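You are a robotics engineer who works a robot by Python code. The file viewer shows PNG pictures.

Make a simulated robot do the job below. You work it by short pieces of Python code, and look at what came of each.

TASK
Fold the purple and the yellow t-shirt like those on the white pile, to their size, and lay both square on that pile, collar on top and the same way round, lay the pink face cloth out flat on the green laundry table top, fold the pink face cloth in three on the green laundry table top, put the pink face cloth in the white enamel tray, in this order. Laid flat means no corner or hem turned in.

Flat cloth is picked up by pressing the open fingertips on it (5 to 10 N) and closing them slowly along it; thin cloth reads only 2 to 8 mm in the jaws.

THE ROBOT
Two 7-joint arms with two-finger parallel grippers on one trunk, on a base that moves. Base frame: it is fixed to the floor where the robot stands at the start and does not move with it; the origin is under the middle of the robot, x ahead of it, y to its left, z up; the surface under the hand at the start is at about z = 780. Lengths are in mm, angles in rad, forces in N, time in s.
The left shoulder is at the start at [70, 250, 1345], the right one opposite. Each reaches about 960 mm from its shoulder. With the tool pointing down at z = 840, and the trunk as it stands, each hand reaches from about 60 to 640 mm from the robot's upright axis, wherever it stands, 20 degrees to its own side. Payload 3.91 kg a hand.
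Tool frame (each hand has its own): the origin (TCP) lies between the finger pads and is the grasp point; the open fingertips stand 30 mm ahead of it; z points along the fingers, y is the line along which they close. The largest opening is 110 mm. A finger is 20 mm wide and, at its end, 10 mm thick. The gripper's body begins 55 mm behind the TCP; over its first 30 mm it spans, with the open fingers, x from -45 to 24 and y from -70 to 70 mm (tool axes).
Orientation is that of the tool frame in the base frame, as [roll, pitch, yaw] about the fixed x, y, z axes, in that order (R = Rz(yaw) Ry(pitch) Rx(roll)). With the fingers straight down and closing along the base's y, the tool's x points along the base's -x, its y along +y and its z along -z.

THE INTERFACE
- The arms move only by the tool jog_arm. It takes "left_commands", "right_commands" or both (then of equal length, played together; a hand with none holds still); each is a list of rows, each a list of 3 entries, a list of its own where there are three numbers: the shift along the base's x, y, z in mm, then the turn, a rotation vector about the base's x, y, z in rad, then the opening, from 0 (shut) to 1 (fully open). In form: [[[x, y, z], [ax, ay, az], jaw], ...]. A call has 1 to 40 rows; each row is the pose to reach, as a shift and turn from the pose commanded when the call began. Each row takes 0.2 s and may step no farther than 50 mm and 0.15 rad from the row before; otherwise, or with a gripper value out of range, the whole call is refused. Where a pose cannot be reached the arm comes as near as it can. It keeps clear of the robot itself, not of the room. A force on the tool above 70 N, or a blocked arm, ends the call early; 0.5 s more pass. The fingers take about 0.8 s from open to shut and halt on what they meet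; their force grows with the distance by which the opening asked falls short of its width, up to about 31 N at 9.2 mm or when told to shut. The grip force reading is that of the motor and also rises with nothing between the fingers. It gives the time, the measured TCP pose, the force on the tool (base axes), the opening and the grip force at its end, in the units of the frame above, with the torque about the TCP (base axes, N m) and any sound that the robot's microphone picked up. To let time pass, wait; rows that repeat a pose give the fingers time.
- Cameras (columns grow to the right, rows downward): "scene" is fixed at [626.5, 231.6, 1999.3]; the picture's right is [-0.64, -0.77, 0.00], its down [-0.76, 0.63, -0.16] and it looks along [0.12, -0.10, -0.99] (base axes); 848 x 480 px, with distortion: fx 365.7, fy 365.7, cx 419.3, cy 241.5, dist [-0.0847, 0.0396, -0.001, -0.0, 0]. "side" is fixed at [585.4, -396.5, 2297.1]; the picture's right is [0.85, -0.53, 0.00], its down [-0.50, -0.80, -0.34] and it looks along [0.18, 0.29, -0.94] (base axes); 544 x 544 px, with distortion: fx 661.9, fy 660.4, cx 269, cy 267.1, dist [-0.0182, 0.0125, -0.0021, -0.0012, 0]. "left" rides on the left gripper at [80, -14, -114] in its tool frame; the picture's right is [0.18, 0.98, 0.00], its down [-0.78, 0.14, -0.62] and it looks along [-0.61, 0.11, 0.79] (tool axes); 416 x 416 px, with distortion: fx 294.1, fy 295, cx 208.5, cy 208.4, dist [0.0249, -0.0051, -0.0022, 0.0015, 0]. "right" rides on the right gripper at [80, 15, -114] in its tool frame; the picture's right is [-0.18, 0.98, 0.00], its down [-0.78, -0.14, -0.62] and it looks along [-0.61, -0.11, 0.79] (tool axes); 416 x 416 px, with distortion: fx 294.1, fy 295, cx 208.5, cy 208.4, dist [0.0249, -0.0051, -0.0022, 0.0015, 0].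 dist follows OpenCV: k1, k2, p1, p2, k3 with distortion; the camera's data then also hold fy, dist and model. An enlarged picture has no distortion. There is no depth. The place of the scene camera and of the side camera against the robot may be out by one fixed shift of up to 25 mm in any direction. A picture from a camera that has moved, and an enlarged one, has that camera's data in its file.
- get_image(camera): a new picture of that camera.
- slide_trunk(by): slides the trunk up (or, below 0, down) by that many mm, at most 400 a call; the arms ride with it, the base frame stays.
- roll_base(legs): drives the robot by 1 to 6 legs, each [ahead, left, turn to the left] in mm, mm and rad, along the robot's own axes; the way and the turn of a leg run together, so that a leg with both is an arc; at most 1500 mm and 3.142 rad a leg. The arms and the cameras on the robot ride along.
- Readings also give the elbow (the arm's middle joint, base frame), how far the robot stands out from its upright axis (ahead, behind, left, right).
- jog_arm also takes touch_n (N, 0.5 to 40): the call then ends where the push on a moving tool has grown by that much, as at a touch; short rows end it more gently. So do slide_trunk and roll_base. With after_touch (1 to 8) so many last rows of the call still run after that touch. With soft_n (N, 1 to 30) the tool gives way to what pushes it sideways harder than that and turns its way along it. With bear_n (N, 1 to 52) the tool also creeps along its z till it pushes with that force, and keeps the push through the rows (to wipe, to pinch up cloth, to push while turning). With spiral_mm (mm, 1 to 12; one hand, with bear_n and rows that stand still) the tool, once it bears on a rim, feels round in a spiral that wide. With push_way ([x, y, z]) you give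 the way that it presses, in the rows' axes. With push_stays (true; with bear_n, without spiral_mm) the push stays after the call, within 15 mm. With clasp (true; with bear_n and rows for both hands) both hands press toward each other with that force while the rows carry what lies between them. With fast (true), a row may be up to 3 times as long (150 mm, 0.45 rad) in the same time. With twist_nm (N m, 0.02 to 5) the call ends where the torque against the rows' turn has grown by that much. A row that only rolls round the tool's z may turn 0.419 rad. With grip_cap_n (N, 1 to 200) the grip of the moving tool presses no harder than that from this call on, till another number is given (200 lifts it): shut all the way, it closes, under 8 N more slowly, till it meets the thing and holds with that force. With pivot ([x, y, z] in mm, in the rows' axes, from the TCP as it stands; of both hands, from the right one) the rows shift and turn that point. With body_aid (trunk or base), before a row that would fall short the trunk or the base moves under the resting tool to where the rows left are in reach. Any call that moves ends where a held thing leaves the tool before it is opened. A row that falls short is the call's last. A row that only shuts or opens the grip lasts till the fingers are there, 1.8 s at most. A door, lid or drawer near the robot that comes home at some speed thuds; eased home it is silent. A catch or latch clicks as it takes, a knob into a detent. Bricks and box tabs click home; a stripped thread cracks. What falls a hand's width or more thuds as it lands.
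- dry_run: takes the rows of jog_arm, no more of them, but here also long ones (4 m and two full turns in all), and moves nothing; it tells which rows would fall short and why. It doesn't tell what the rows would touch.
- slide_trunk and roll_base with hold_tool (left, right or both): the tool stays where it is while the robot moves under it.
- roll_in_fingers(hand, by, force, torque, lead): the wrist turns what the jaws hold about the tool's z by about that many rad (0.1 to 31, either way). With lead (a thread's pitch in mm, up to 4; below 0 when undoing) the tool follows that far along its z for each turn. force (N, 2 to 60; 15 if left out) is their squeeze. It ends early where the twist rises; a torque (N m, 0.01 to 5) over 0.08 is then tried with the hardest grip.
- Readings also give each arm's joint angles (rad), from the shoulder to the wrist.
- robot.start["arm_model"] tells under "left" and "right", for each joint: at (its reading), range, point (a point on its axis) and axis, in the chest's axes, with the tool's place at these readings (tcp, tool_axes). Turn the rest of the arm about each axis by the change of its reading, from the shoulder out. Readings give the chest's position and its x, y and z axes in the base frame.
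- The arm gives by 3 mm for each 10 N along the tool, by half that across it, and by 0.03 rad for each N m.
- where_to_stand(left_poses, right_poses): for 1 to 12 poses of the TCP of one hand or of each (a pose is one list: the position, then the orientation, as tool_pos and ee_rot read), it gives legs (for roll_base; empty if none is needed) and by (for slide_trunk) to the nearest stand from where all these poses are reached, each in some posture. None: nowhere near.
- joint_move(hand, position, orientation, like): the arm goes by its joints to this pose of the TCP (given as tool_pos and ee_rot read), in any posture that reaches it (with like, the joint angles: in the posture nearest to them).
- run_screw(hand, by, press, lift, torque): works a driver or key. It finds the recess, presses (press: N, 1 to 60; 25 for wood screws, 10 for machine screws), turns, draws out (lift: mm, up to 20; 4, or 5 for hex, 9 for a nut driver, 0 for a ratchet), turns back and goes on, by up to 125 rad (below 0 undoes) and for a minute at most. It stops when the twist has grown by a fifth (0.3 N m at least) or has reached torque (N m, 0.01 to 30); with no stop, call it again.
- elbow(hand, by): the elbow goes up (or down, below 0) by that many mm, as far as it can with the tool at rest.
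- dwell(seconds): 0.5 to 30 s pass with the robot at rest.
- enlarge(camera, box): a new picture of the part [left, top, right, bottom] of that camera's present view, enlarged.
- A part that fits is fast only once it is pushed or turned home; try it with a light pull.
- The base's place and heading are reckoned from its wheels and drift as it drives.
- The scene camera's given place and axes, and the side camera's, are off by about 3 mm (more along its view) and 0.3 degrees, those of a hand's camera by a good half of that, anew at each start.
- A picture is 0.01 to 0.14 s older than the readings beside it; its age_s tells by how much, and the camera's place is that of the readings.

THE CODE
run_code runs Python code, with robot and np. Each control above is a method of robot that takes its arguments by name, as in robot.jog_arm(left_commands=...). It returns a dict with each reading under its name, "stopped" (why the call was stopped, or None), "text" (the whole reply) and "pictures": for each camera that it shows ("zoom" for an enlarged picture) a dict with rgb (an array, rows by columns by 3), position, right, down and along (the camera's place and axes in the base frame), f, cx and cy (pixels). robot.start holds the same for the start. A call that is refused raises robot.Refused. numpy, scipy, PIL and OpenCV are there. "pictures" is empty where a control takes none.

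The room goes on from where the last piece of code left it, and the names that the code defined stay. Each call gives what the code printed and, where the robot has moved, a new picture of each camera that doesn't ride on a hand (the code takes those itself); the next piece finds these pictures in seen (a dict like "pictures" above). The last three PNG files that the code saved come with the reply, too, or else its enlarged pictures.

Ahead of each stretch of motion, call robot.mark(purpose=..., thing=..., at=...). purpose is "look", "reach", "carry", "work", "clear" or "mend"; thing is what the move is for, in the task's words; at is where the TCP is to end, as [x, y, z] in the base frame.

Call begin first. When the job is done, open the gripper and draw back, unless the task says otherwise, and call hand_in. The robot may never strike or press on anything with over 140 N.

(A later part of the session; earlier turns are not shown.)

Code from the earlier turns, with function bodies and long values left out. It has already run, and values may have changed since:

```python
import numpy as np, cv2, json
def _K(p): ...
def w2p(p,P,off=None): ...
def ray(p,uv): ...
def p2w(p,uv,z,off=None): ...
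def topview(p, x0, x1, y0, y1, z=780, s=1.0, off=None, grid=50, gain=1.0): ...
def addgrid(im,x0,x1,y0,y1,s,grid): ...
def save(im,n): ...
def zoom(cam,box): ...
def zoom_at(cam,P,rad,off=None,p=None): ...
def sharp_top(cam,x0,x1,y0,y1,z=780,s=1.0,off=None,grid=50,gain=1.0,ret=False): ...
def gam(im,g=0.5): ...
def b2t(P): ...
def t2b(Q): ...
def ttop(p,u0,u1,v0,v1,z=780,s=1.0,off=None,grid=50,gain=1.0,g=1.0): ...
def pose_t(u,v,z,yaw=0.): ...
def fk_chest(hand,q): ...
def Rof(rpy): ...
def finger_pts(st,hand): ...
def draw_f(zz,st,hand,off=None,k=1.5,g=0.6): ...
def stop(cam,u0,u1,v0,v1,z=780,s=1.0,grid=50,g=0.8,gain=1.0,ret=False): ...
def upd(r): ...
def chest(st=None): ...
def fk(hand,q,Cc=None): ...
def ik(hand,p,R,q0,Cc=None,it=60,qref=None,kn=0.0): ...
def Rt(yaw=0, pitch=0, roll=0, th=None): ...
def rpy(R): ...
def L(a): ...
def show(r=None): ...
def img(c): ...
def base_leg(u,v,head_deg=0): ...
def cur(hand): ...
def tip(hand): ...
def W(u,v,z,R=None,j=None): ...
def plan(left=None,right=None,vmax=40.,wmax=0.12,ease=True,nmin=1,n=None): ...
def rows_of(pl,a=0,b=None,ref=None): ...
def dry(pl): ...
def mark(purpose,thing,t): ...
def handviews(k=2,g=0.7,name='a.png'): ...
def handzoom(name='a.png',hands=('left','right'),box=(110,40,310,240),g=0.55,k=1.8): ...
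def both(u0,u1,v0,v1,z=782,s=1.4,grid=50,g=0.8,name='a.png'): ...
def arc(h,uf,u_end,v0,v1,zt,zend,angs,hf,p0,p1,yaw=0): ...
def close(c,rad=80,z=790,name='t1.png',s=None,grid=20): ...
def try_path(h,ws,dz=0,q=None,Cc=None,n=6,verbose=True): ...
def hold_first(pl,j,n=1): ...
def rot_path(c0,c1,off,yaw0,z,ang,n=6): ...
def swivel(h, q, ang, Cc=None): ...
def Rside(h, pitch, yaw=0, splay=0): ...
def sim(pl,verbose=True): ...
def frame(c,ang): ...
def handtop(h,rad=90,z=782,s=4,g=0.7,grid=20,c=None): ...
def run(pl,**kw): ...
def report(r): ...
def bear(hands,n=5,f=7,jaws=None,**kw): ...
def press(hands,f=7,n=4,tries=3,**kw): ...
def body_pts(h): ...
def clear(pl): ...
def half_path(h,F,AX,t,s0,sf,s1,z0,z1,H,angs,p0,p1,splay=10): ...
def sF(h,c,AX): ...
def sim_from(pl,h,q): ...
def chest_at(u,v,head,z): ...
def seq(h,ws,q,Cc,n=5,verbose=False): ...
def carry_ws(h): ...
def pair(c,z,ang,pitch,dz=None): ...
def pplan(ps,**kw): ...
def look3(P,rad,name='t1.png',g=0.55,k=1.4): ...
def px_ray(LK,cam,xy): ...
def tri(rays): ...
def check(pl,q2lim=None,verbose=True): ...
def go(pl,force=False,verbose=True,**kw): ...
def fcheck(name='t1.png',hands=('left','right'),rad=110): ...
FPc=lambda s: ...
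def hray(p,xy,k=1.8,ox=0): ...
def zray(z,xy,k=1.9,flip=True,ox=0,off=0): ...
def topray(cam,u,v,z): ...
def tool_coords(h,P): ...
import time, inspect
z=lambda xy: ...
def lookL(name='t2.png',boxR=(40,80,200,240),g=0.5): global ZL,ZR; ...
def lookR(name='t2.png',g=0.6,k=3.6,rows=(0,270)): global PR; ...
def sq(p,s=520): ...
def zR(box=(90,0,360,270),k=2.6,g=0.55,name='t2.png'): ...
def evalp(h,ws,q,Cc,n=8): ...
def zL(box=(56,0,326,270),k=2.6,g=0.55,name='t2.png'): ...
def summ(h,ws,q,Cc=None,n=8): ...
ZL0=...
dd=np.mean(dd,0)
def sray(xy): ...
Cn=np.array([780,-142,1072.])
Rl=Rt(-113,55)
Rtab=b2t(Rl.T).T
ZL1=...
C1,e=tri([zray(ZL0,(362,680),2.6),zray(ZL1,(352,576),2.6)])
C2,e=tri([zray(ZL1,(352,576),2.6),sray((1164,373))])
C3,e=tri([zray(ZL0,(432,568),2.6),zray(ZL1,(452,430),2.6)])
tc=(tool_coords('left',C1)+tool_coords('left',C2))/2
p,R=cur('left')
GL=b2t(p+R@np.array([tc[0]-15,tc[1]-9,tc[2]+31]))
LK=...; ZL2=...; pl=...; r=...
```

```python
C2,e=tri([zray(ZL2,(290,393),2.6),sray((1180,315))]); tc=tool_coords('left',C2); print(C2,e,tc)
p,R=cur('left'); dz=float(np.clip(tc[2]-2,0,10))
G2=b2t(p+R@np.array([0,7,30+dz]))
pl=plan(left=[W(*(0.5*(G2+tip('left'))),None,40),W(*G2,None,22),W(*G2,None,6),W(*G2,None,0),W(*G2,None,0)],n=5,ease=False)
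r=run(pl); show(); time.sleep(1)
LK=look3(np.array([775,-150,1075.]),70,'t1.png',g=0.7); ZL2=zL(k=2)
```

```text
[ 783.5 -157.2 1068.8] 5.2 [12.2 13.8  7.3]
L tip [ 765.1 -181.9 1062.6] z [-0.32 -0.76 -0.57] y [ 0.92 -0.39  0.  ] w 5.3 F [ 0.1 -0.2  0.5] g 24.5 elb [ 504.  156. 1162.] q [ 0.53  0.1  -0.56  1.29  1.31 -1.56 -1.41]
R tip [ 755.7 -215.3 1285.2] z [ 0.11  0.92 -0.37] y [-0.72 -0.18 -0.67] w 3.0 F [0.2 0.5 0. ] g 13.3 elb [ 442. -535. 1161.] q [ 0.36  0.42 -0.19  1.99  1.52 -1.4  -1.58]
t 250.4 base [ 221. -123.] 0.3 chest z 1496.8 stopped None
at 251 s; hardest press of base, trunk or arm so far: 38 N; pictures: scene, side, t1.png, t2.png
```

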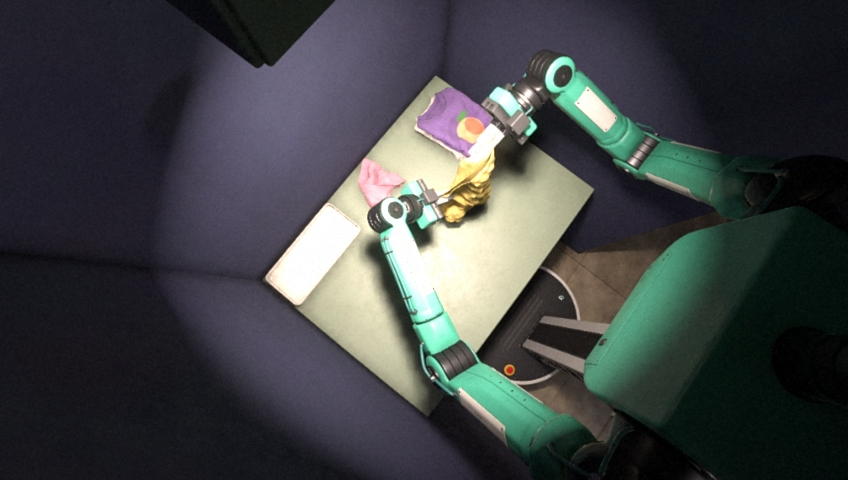

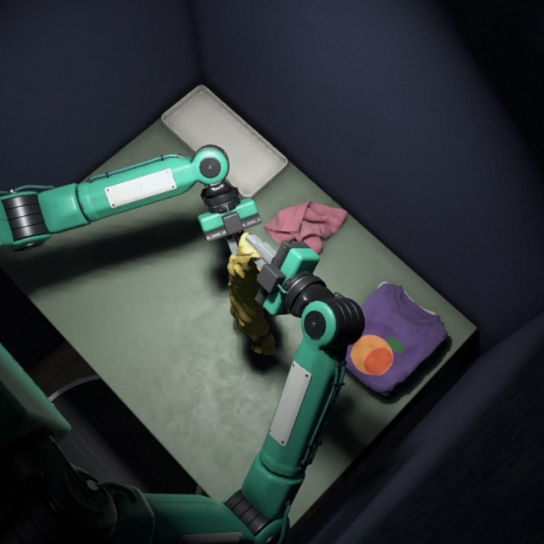

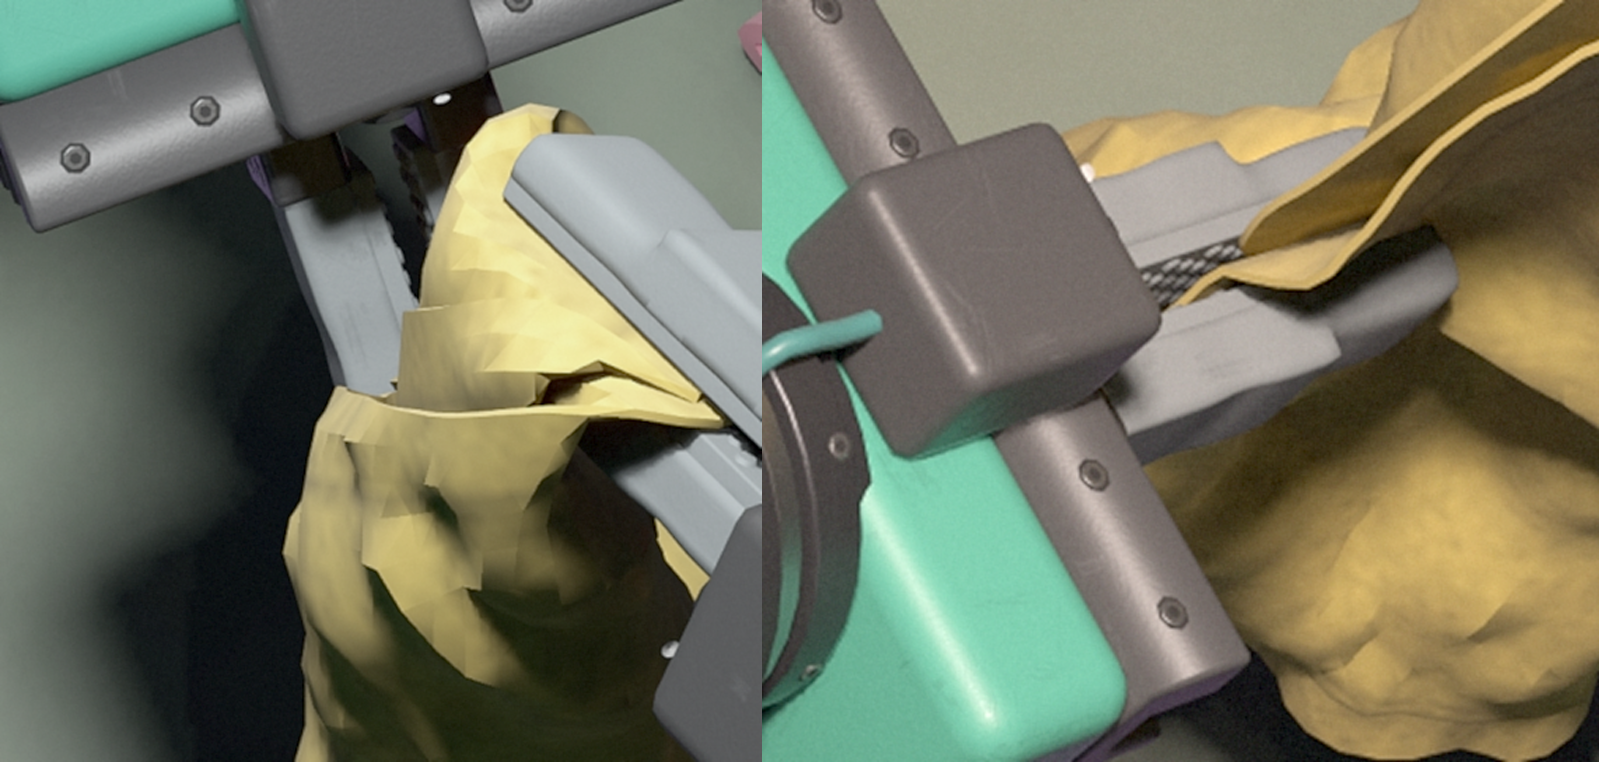

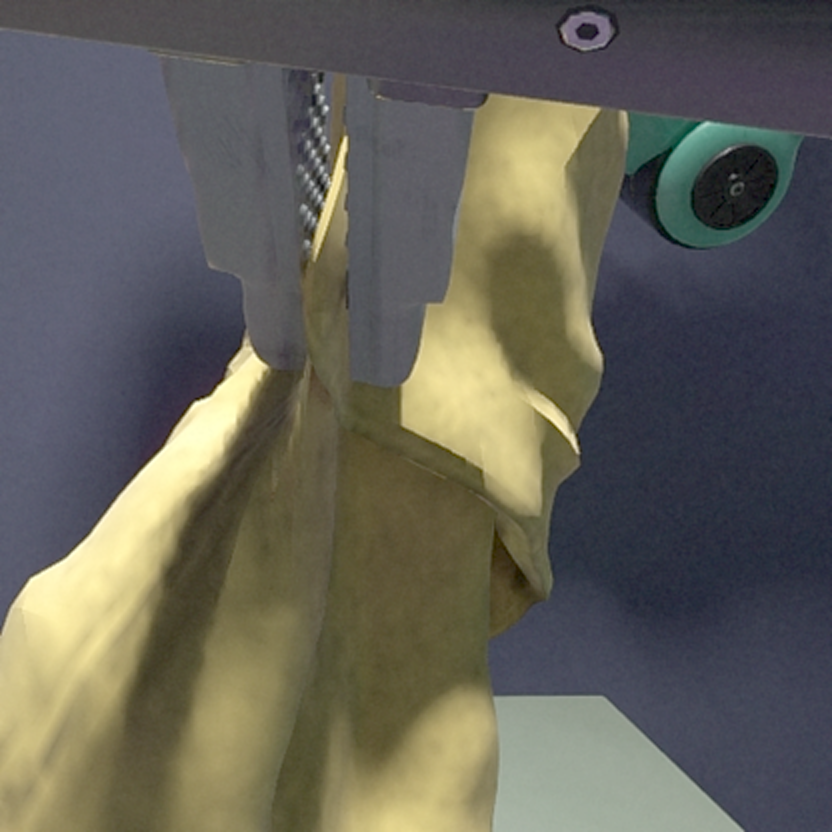

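```python
acc=np.mean([zoom('left',(175,110,265,200))['rgb'].astype(float) for i in range(3)],0).astype(np.uint8)
A=cv2.resize(gam(acc,0.55),None,fx=2,fy=2,interpolation=cv2.INTER_CUBIC)[::-1,::-1]
B=cv2.resize(gam(zoom('right',(60,0,360,300))['rgb'],0.6),None,fx=1.8,fy=1.8,interpolation=cv2.INTER_CUBIC)[::-1,::-1]
B=np.pad(B,((0,A.shape[0]-B.shape[0]),(0,0),(0,0)))
save(np.hstack([A,B]),'t2.png'); LK=look3(np.array([765,-190,1050.]),130,'t1.png',g=0.7)
```

```text
at 251 s; hardest press of base, trunk or arm so far: 38 N; pictures: t2.png, t1.png
```

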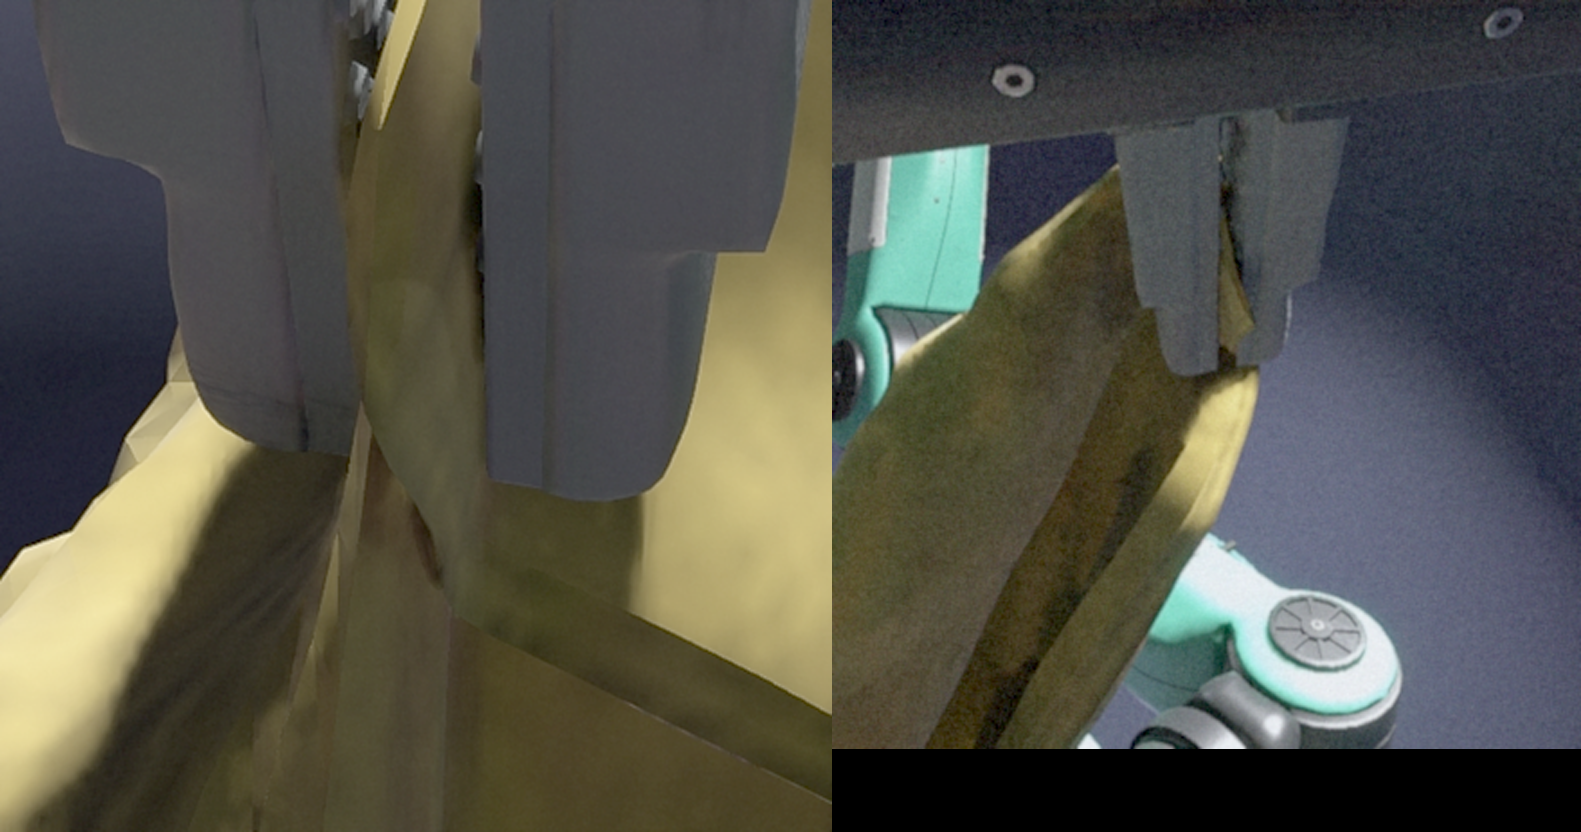

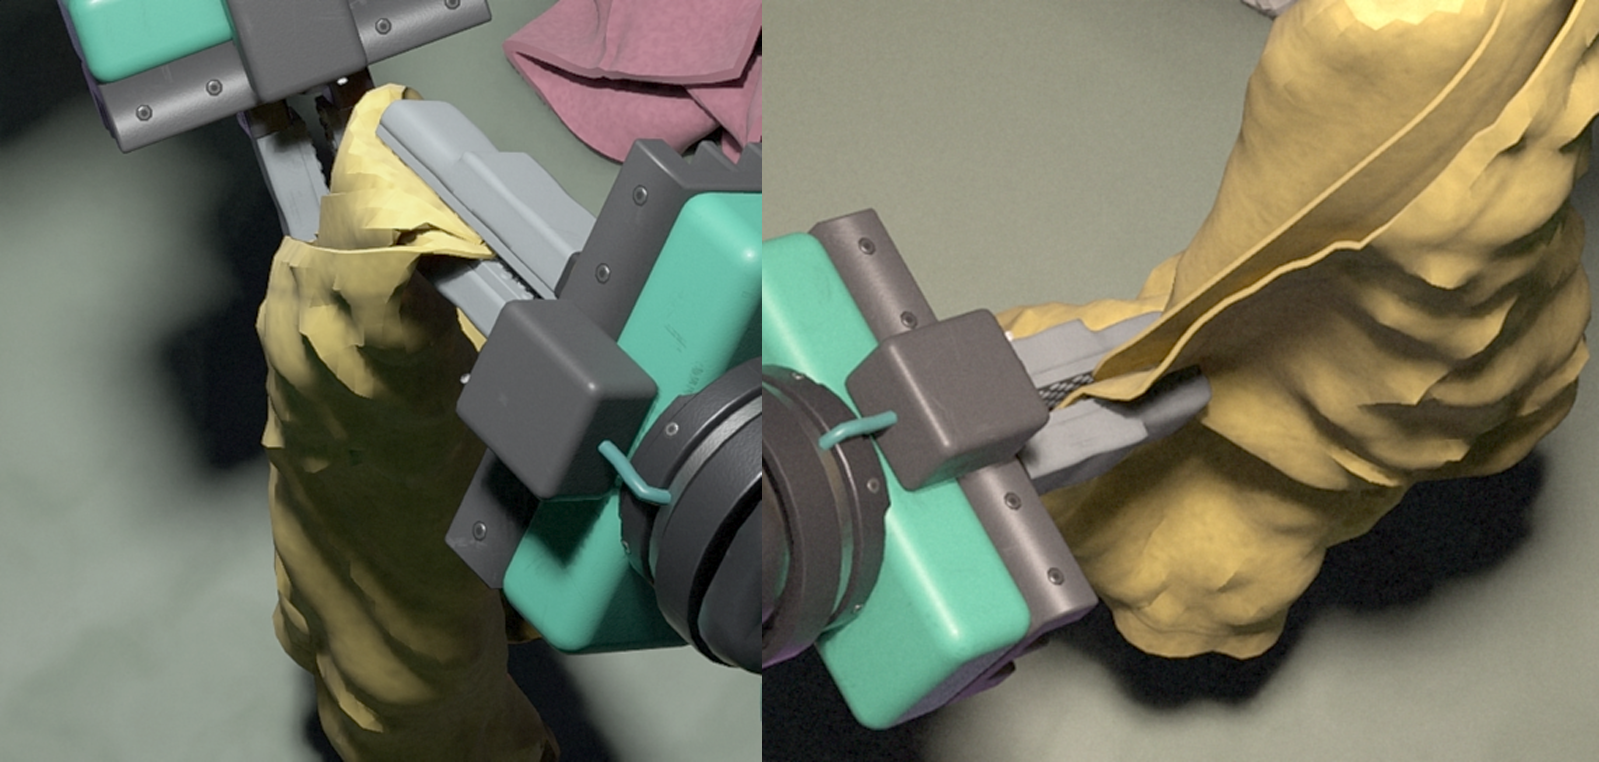

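```python
p,R=cur('left'); t0_=tip('left'); G3=b2t(p+R@np.array([-6,-2,19.]))
mark('mend','yellow t-shirt',G3)
pl=plan(left=[W(*t0_,None,16),W(*(0.5*(G3+t0_)),None,26),W(*G3,None,28),W(*G3,None,28)],n=4,ease=False)
r=run(pl); show(); time.sleep(1.5)
LK=look3(np.array([770,-170,1070.]),80,'t1.png',g=0.7); ZL2=zL((130,60,310,240),k=2.2)
```

```text
L tip [ 765.2 -176.2 1073.6] z [-0.32 -0.75 -0.57] y [ 0.92 -0.39 -0.  ] w 27.6 F [ 0.3 -0.3  0.3] g 0.1 elb [ 505.  161. 1163.] q [ 0.54  0.11 -0.56  1.32  1.32 -1.58 -1.39]
R tip [ 755.6 -215.2 1285.4] z [ 0.11  0.92 -0.37] y [-0.72 -0.18 -0.67] w 3.0 F [0.1 0.3 0.3] g 13.0 elb [ 442. -535. 1161.] q [ 0.36  0.42 -0.19  1.99  1.52 -1.4  -1.58]
t 252.8 base [ 221. -123.] 0.3 chest z 1496.9 stopped None
at 254 s; hardest press of base, trunk or arm so far: 38 N; pictures: scene, side, t1.png, t2.png
```

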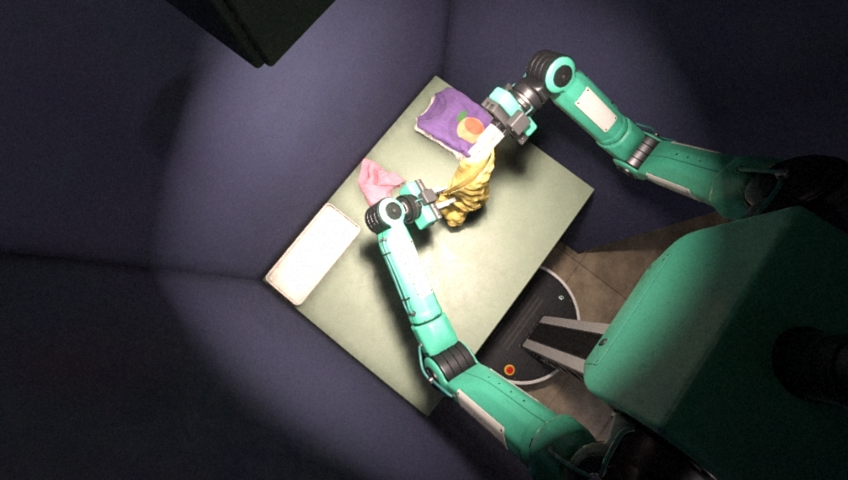

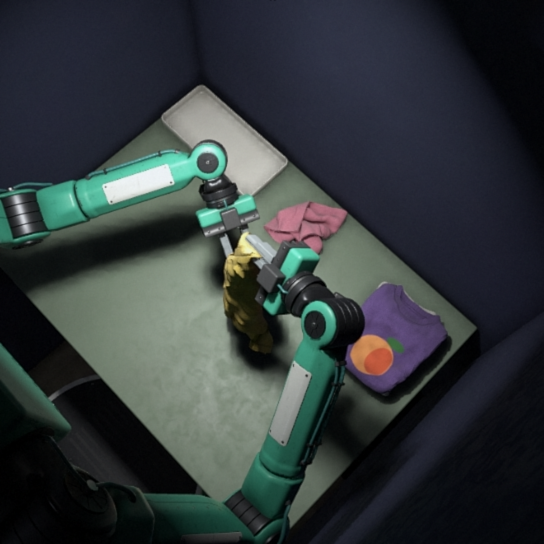

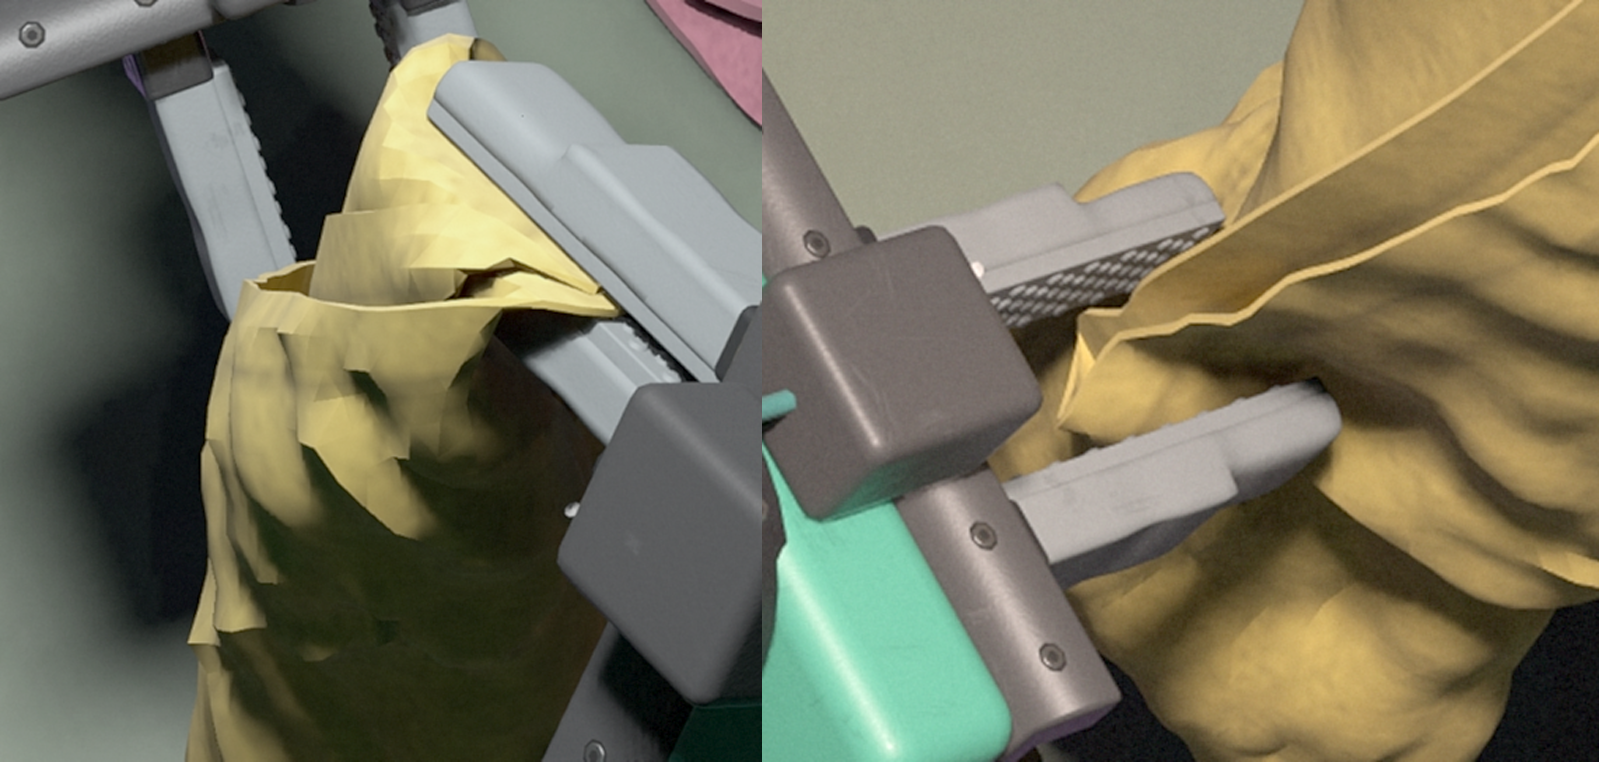

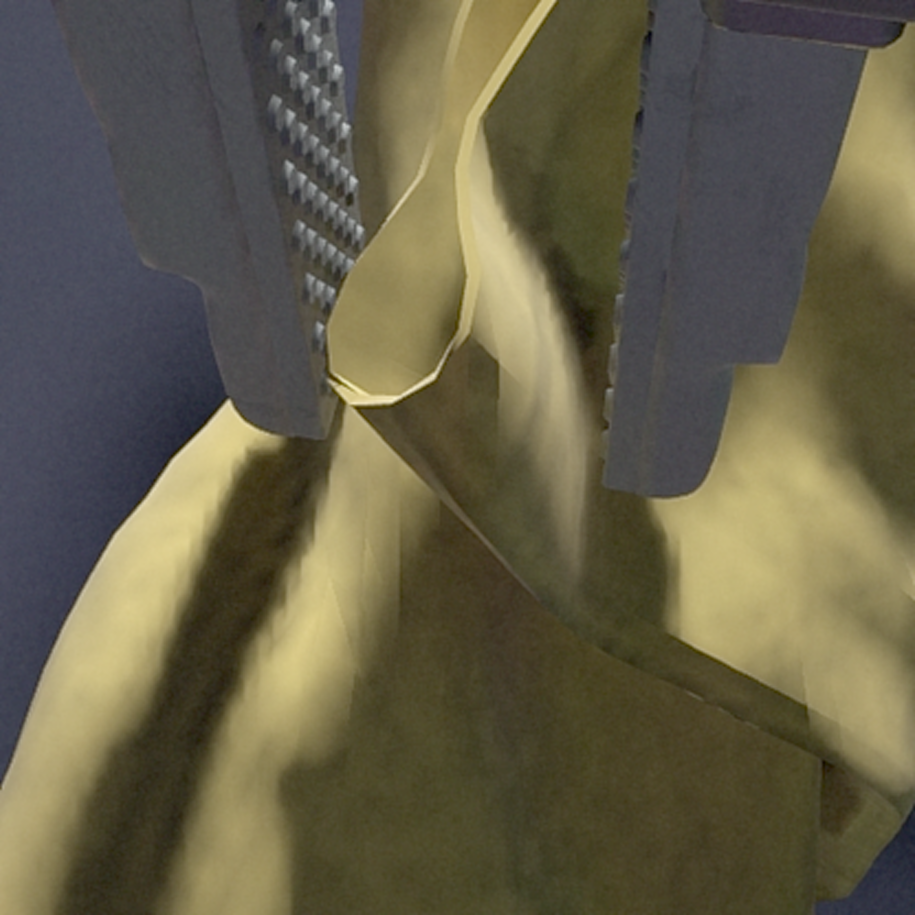

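```python
p,R=cur('left'); f=lambda y,z_: b2t(p+R@np.array([0,y,z_]))
mark('reach','yellow t-shirt',f(10,-6))
pl=plan(left=[W(*f(0,24),None,28),W(*f(5,23),None,16),W(*f(9,23),None,5),W(*f(10,23),None,0),W(*f(10,23),None,0)],n=5,ease=False)
r=run(pl); show(); time.sleep(1)
LK=look3(np.array([770,-170,1070.]),80,'t1.png',g=0.7); ZL2=zL((130,60,310,240),k=2.2)
```

```text
L tip [ 777.5 -174.3 1077.3] z [-0.32 -0.76 -0.57] y [ 0.92 -0.39 -0.  ] w 6.7 F [-0.1 -0.1  0.3] g 3.2 elb [ 514.  158. 1169.] q [ 0.56  0.11 -0.55  1.28  1.32 -1.58 -1.4 ]
R tip [ 755.6 -215.2 1285.3] z [ 0.11  0.92 -0.37] y [-0.72 -0.18 -0.67] w 3.0 F [0.1 0.5 0.1] g 13.1 elb [ 442. -535. 1161.] q [ 0.36  0.42 -0.19  1.99  1.52 -1.4  -1.58]
t 254.8 base [ 221. -123.] 0.3 chest z 1496.9 stopped None
at 256 s; hardest press of base, trunk or arm so far: 38 N; pictures: scene, side, t1.png, t2.png
```

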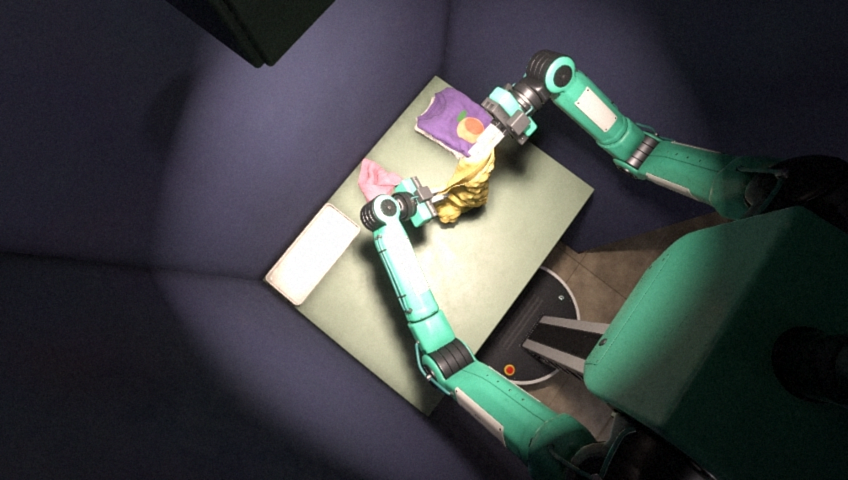

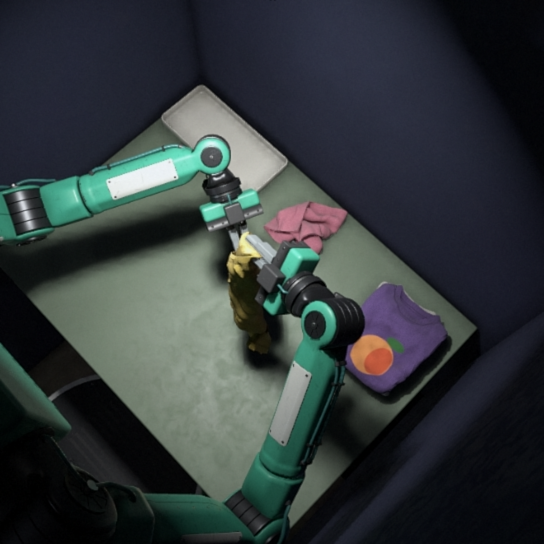

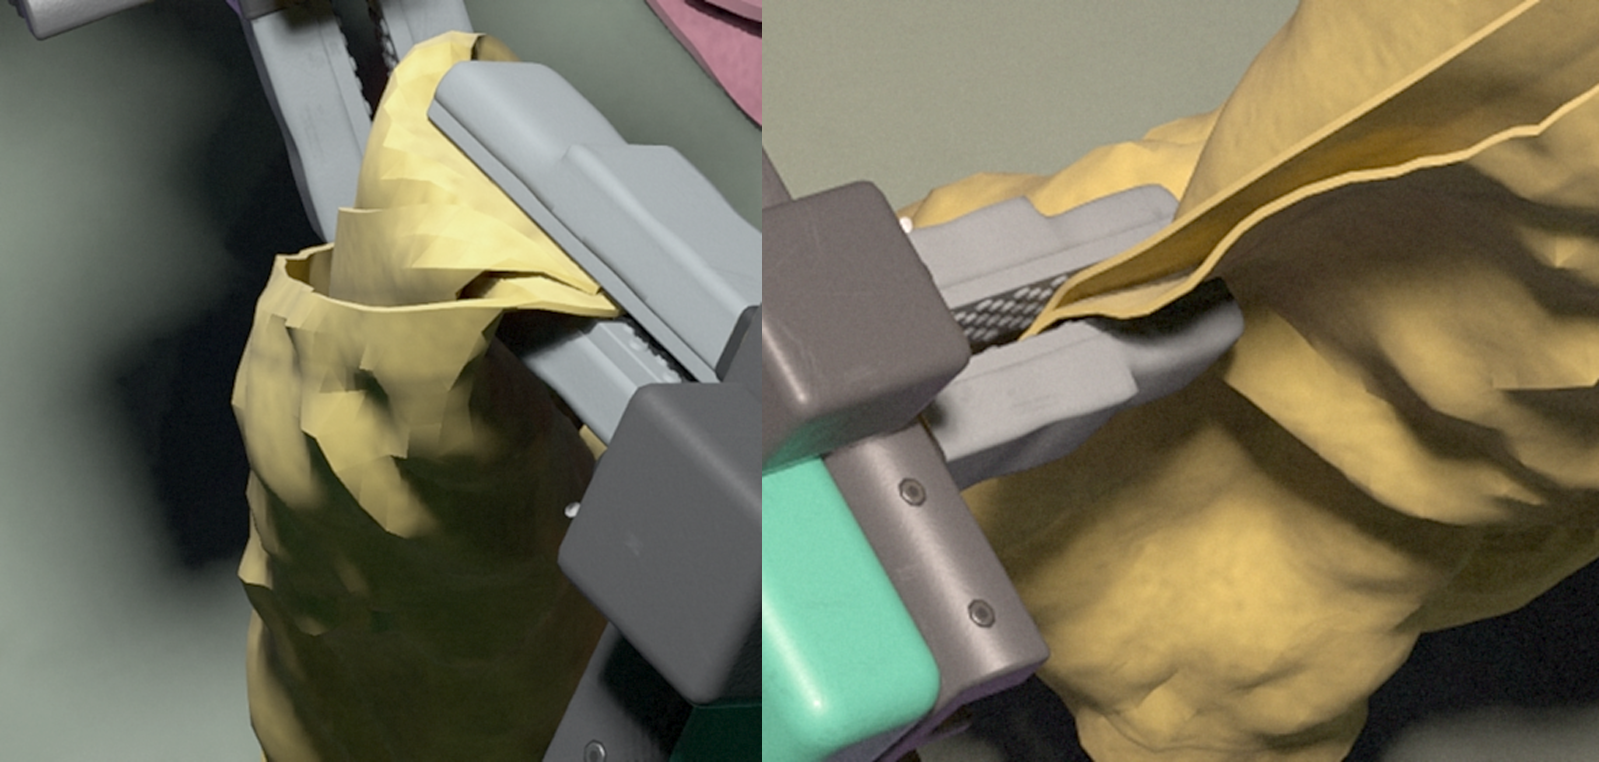

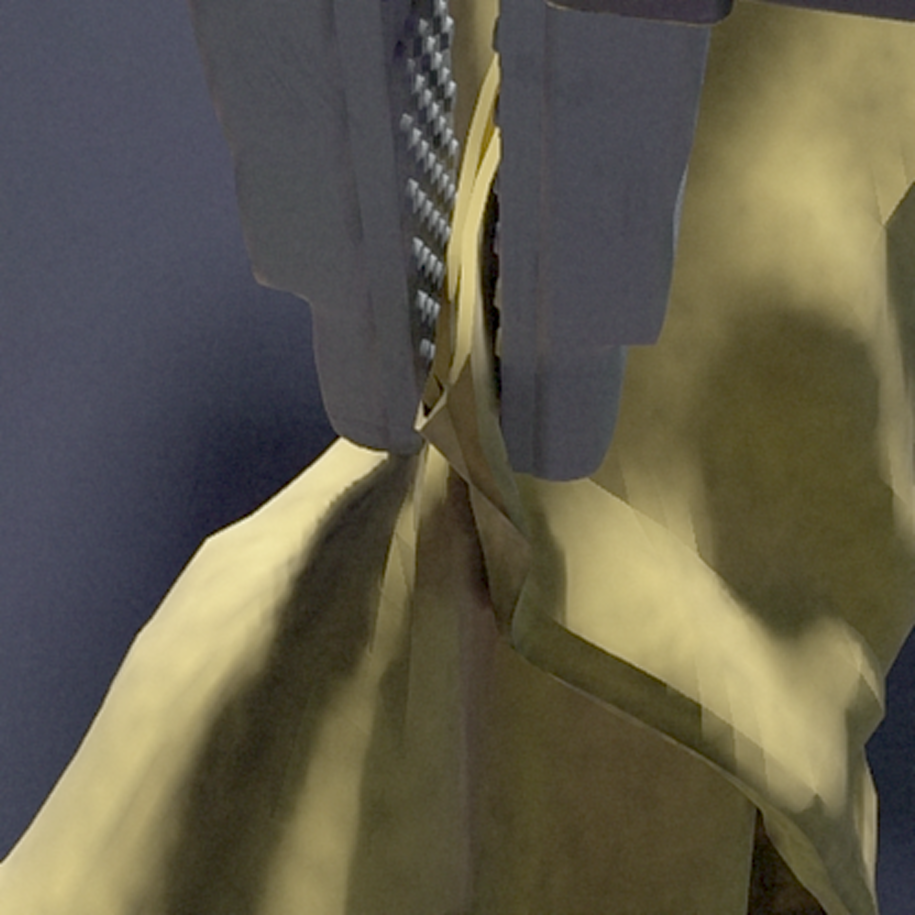

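```python
r=robot.get_image(camera='left'); print({k:v for k,v in r.items() if 'width' in k or 'finger' in k})
t=tip('right')
pl=plan(left=[W(790,-95,1125,Rt(-105,50))],right=[W(755,-225,1270,Rside('right',42,8,58))],vmax=25)
mark('work','yellow t-shirt',[796,-73,1144])
r=go(pl); time.sleep(1.5)
LK=look3(np.array([770,-150,1100.]),150,'t1.png',g=0.7); ZL2=zL()
```

```text
{}
 sim left n 5 err [0. 0.] elbow v 166.0 216.0 z 1169.0 wrist u< 842.0 v 2.0 68.0 q2min 0.13 q4min 1.31 |q6| 1.59 1.63 qend [ 0.54  0.25 -0.47  1.5   1.31 -1.63 -1.21]
 sim right n 5 err [0. 0.] elbow v -541.0 -536.0 z 1153.0 wrist u< 722.0 v -421.0 -419.0 q2min 0.42 q4min 2.0 |q6| 1.33 1.39 qend [ 0.28  0.44 -0.17  2.06  1.4  -1.33 -1.51]
  arms min axis distance 299.0
  body left zmin 1079.0 u< 913.0 v -151.0 142.0 []
  body right zmin 1239.0 u< 811.0 v -490.0 -267.0 []
 dry: every row is in reach
L tip [ 789.5  -94.6 1125.2] z [-0.2  -0.74 -0.64] y [ 0.96 -0.26  0.  ] w 6.7 F [ 0.1 -0.3 -0.1] g 3.8 elb [ 503.  214. 1171.] q [ 0.54  0.24 -0.46  1.5   1.3  -1.64 -1.22]
R tip [ 754.9 -224.8 1269.8] z [ 0.23  0.89 -0.4 ] y [-0.73 -0.11 -0.67] w 3.0 F [0.1 0.2 0.8] g 13.5 elb [ 416. -539. 1152.] q [ 0.29  0.43 -0.17  2.06  1.4  -1.34 -1.52]
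t 256.9 base [ 221. -123.] 0.3 chest z 1496.6 stopped None
at 260 s; hardest press of base, trunk or arm so far: 38 N; pictures: scene, side, t1.png, t2.png
```

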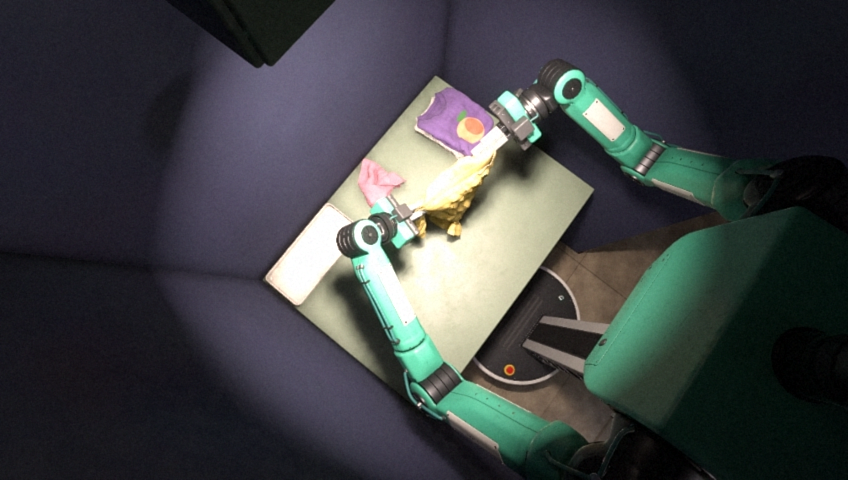

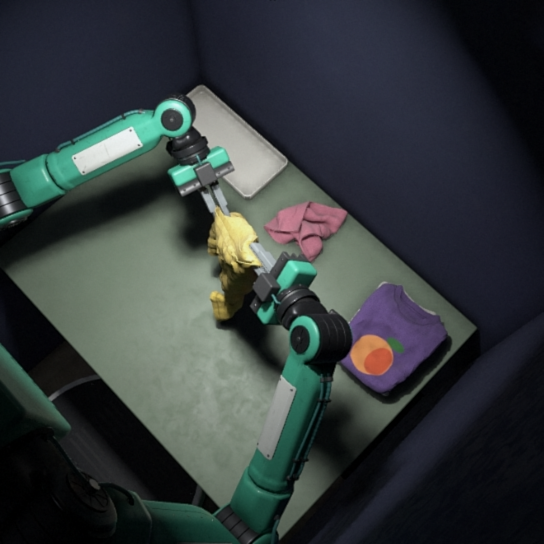

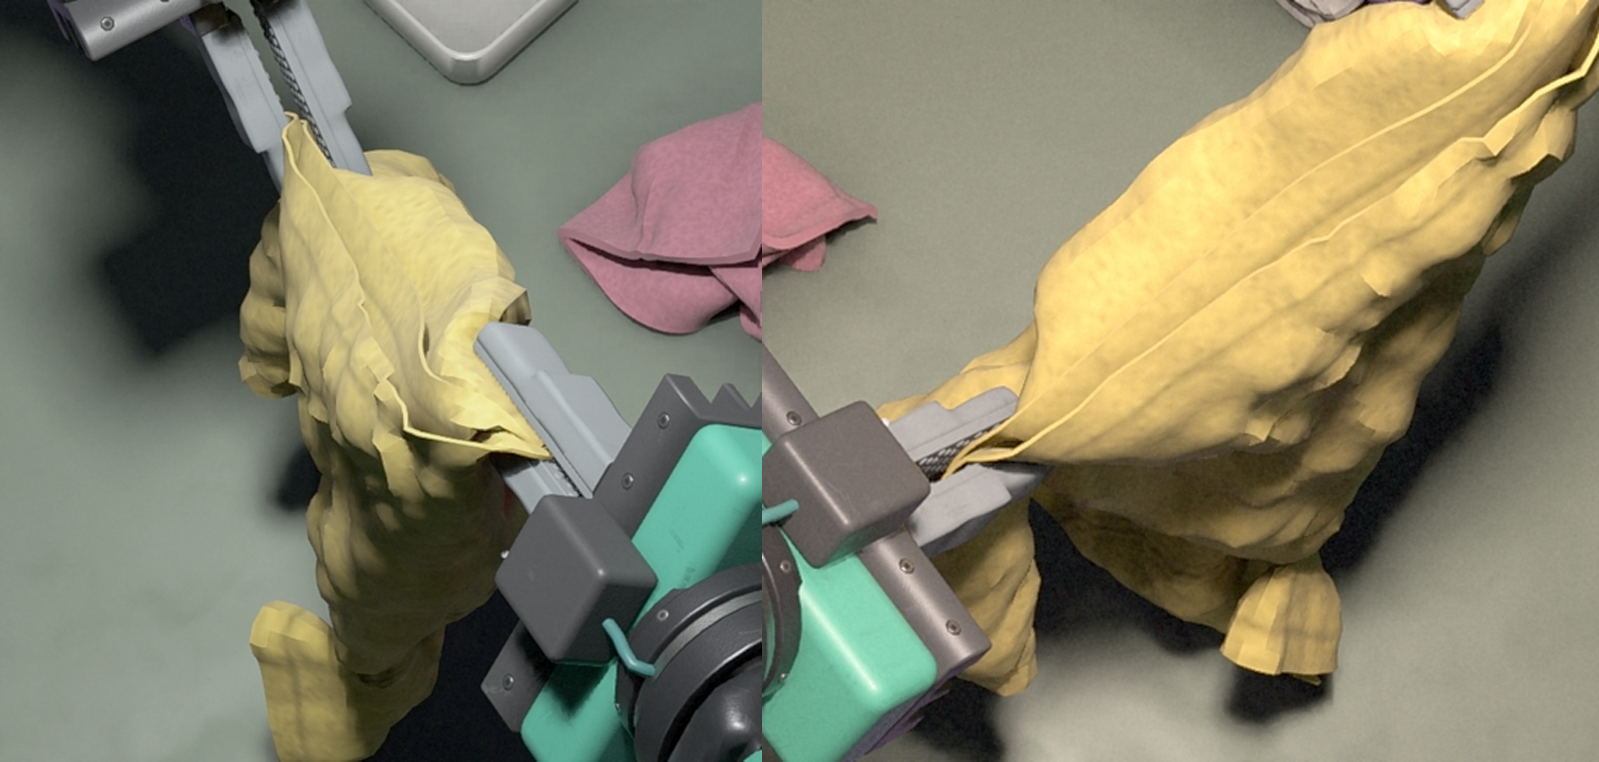

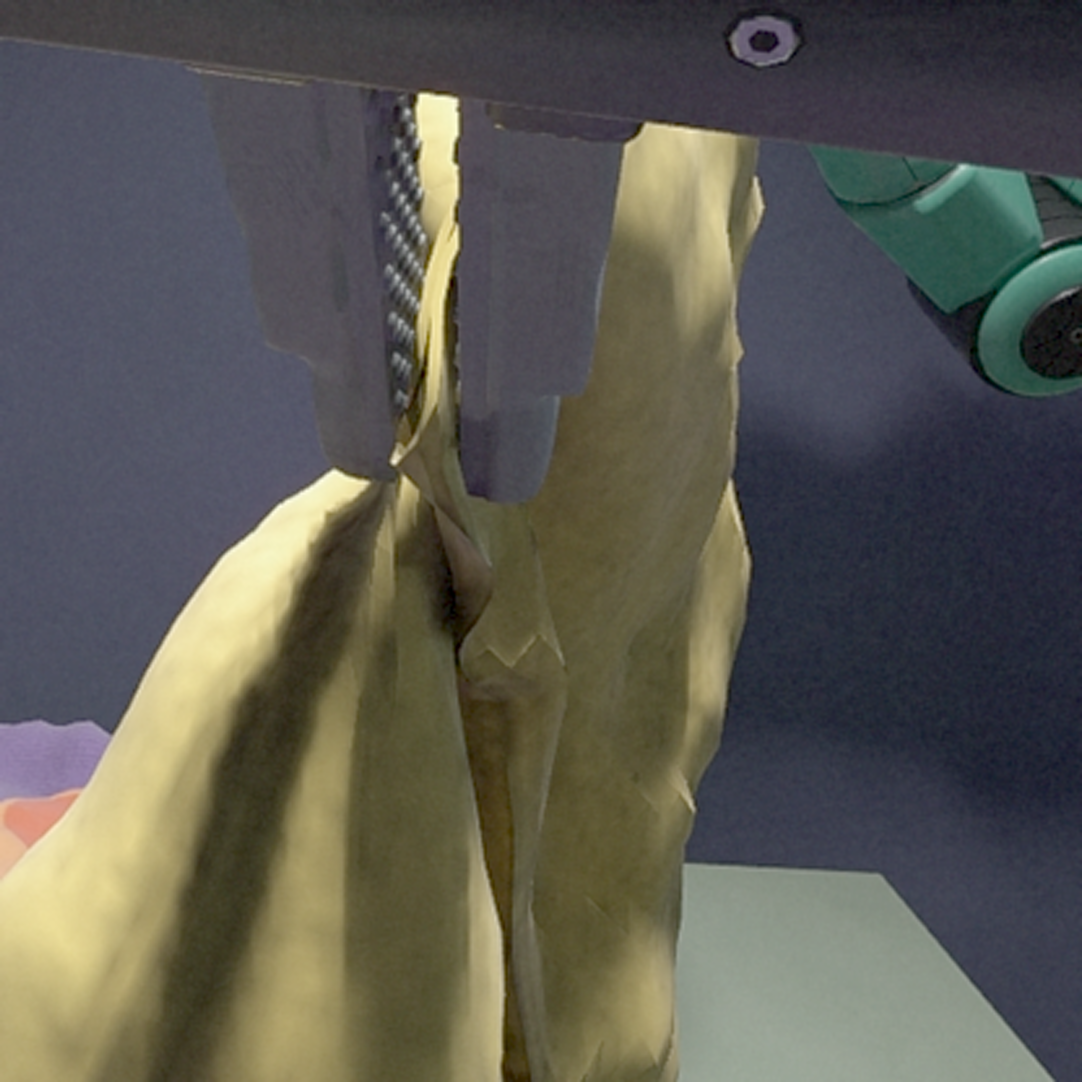

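```python
mark('mend','yellow t-shirt',[770,-150,1105])
pl=plan(left=[W(770,-170,1078,Rt(-113,57),0)],right=[W(755.5,-215,1285,Rside('right',42,14,60))],vmax=25)
r=go(pl,verbose=False)
if r:
    pl=plan(left=[W(770,-170,1078,None,18),W(770,-166,1084,Rt(-113,60),34),W(770,-156,1098,Rt(-113,68),38)],n=6,ease=False)
    r=go(pl); time.sleep(2.5)
    LK=look3(np.array([770,-170,1080.]),80,'t1.png',g=0.7); ZL2=zL()
```

```text
dry: every row is in reach
L tip [ 769.6 -170.5 1077.9] z [-0.32 -0.78 -0.54] y [ 0.92 -0.38 -0.  ] w 6.7 F [ 0.1 -0.1 -0.1] g 3.0 elb [ 503.  160. 1162.] q [ 0.53  0.11 -0.53  1.31  1.34 -1.59 -1.4 ]
R tip [ 755.9 -214.7 1285.1] z [ 0.12  0.92 -0.37] y [-0.72 -0.18 -0.67] w 3.0 F [0.1 0.3 0.2] g 13.4 elb [ 442. -533. 1161.] q [ 0.36  0.42 -0.19  1.99  1.51 -1.4  -1.57]
t 261.2 base [ 221. -123.] 0.3 chest z 1496.6 stopped None
 sim left n 6 err [0. 0.] elbow v 160.0 160.0 z 1159.0 wrist u< 846.0 v 0.0 31.0 q2min 0.11 q4min 1.25 |q6| 1.59 1.64 qend [ 0.51  0.11 -0.44  1.25  1.49 -1.64 -1.48]
  body left zmin 1057.0 u< 919.0 v -154.0 103.0 []
 dry: every row is in reach
L tip [ 770.8 -156.2 1098.4] z [-0.36 -0.85 -0.38] y [ 0.92 -0.39  0.  ] w 36.8 F [-0.  -0.2  0.2] g 0.2 elb [ 501.  160. 1160.] q [ 0.52  0.11 -0.44  1.25  1.49 -1.64 -1.48]
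R tip [ 756.  -214.7 1285.1] z [ 0.12  0.92 -0.37] y [-0.72 -0.18 -0.67] w 3.0 F [0.1 0.3 0.4] g 13.3 elb [ 442. -533. 1161.] q [ 0.36  0.42 -0.19  1.99  1.51 -1.4  -1.57]
t 263.1 base [ 221. -123.] 0.3 chest z 1496.6 stopped None
at 263 s; hardest press of base, trunk or arm so far: 38 N; pictures: scene, side, t1.png, t2.png
```

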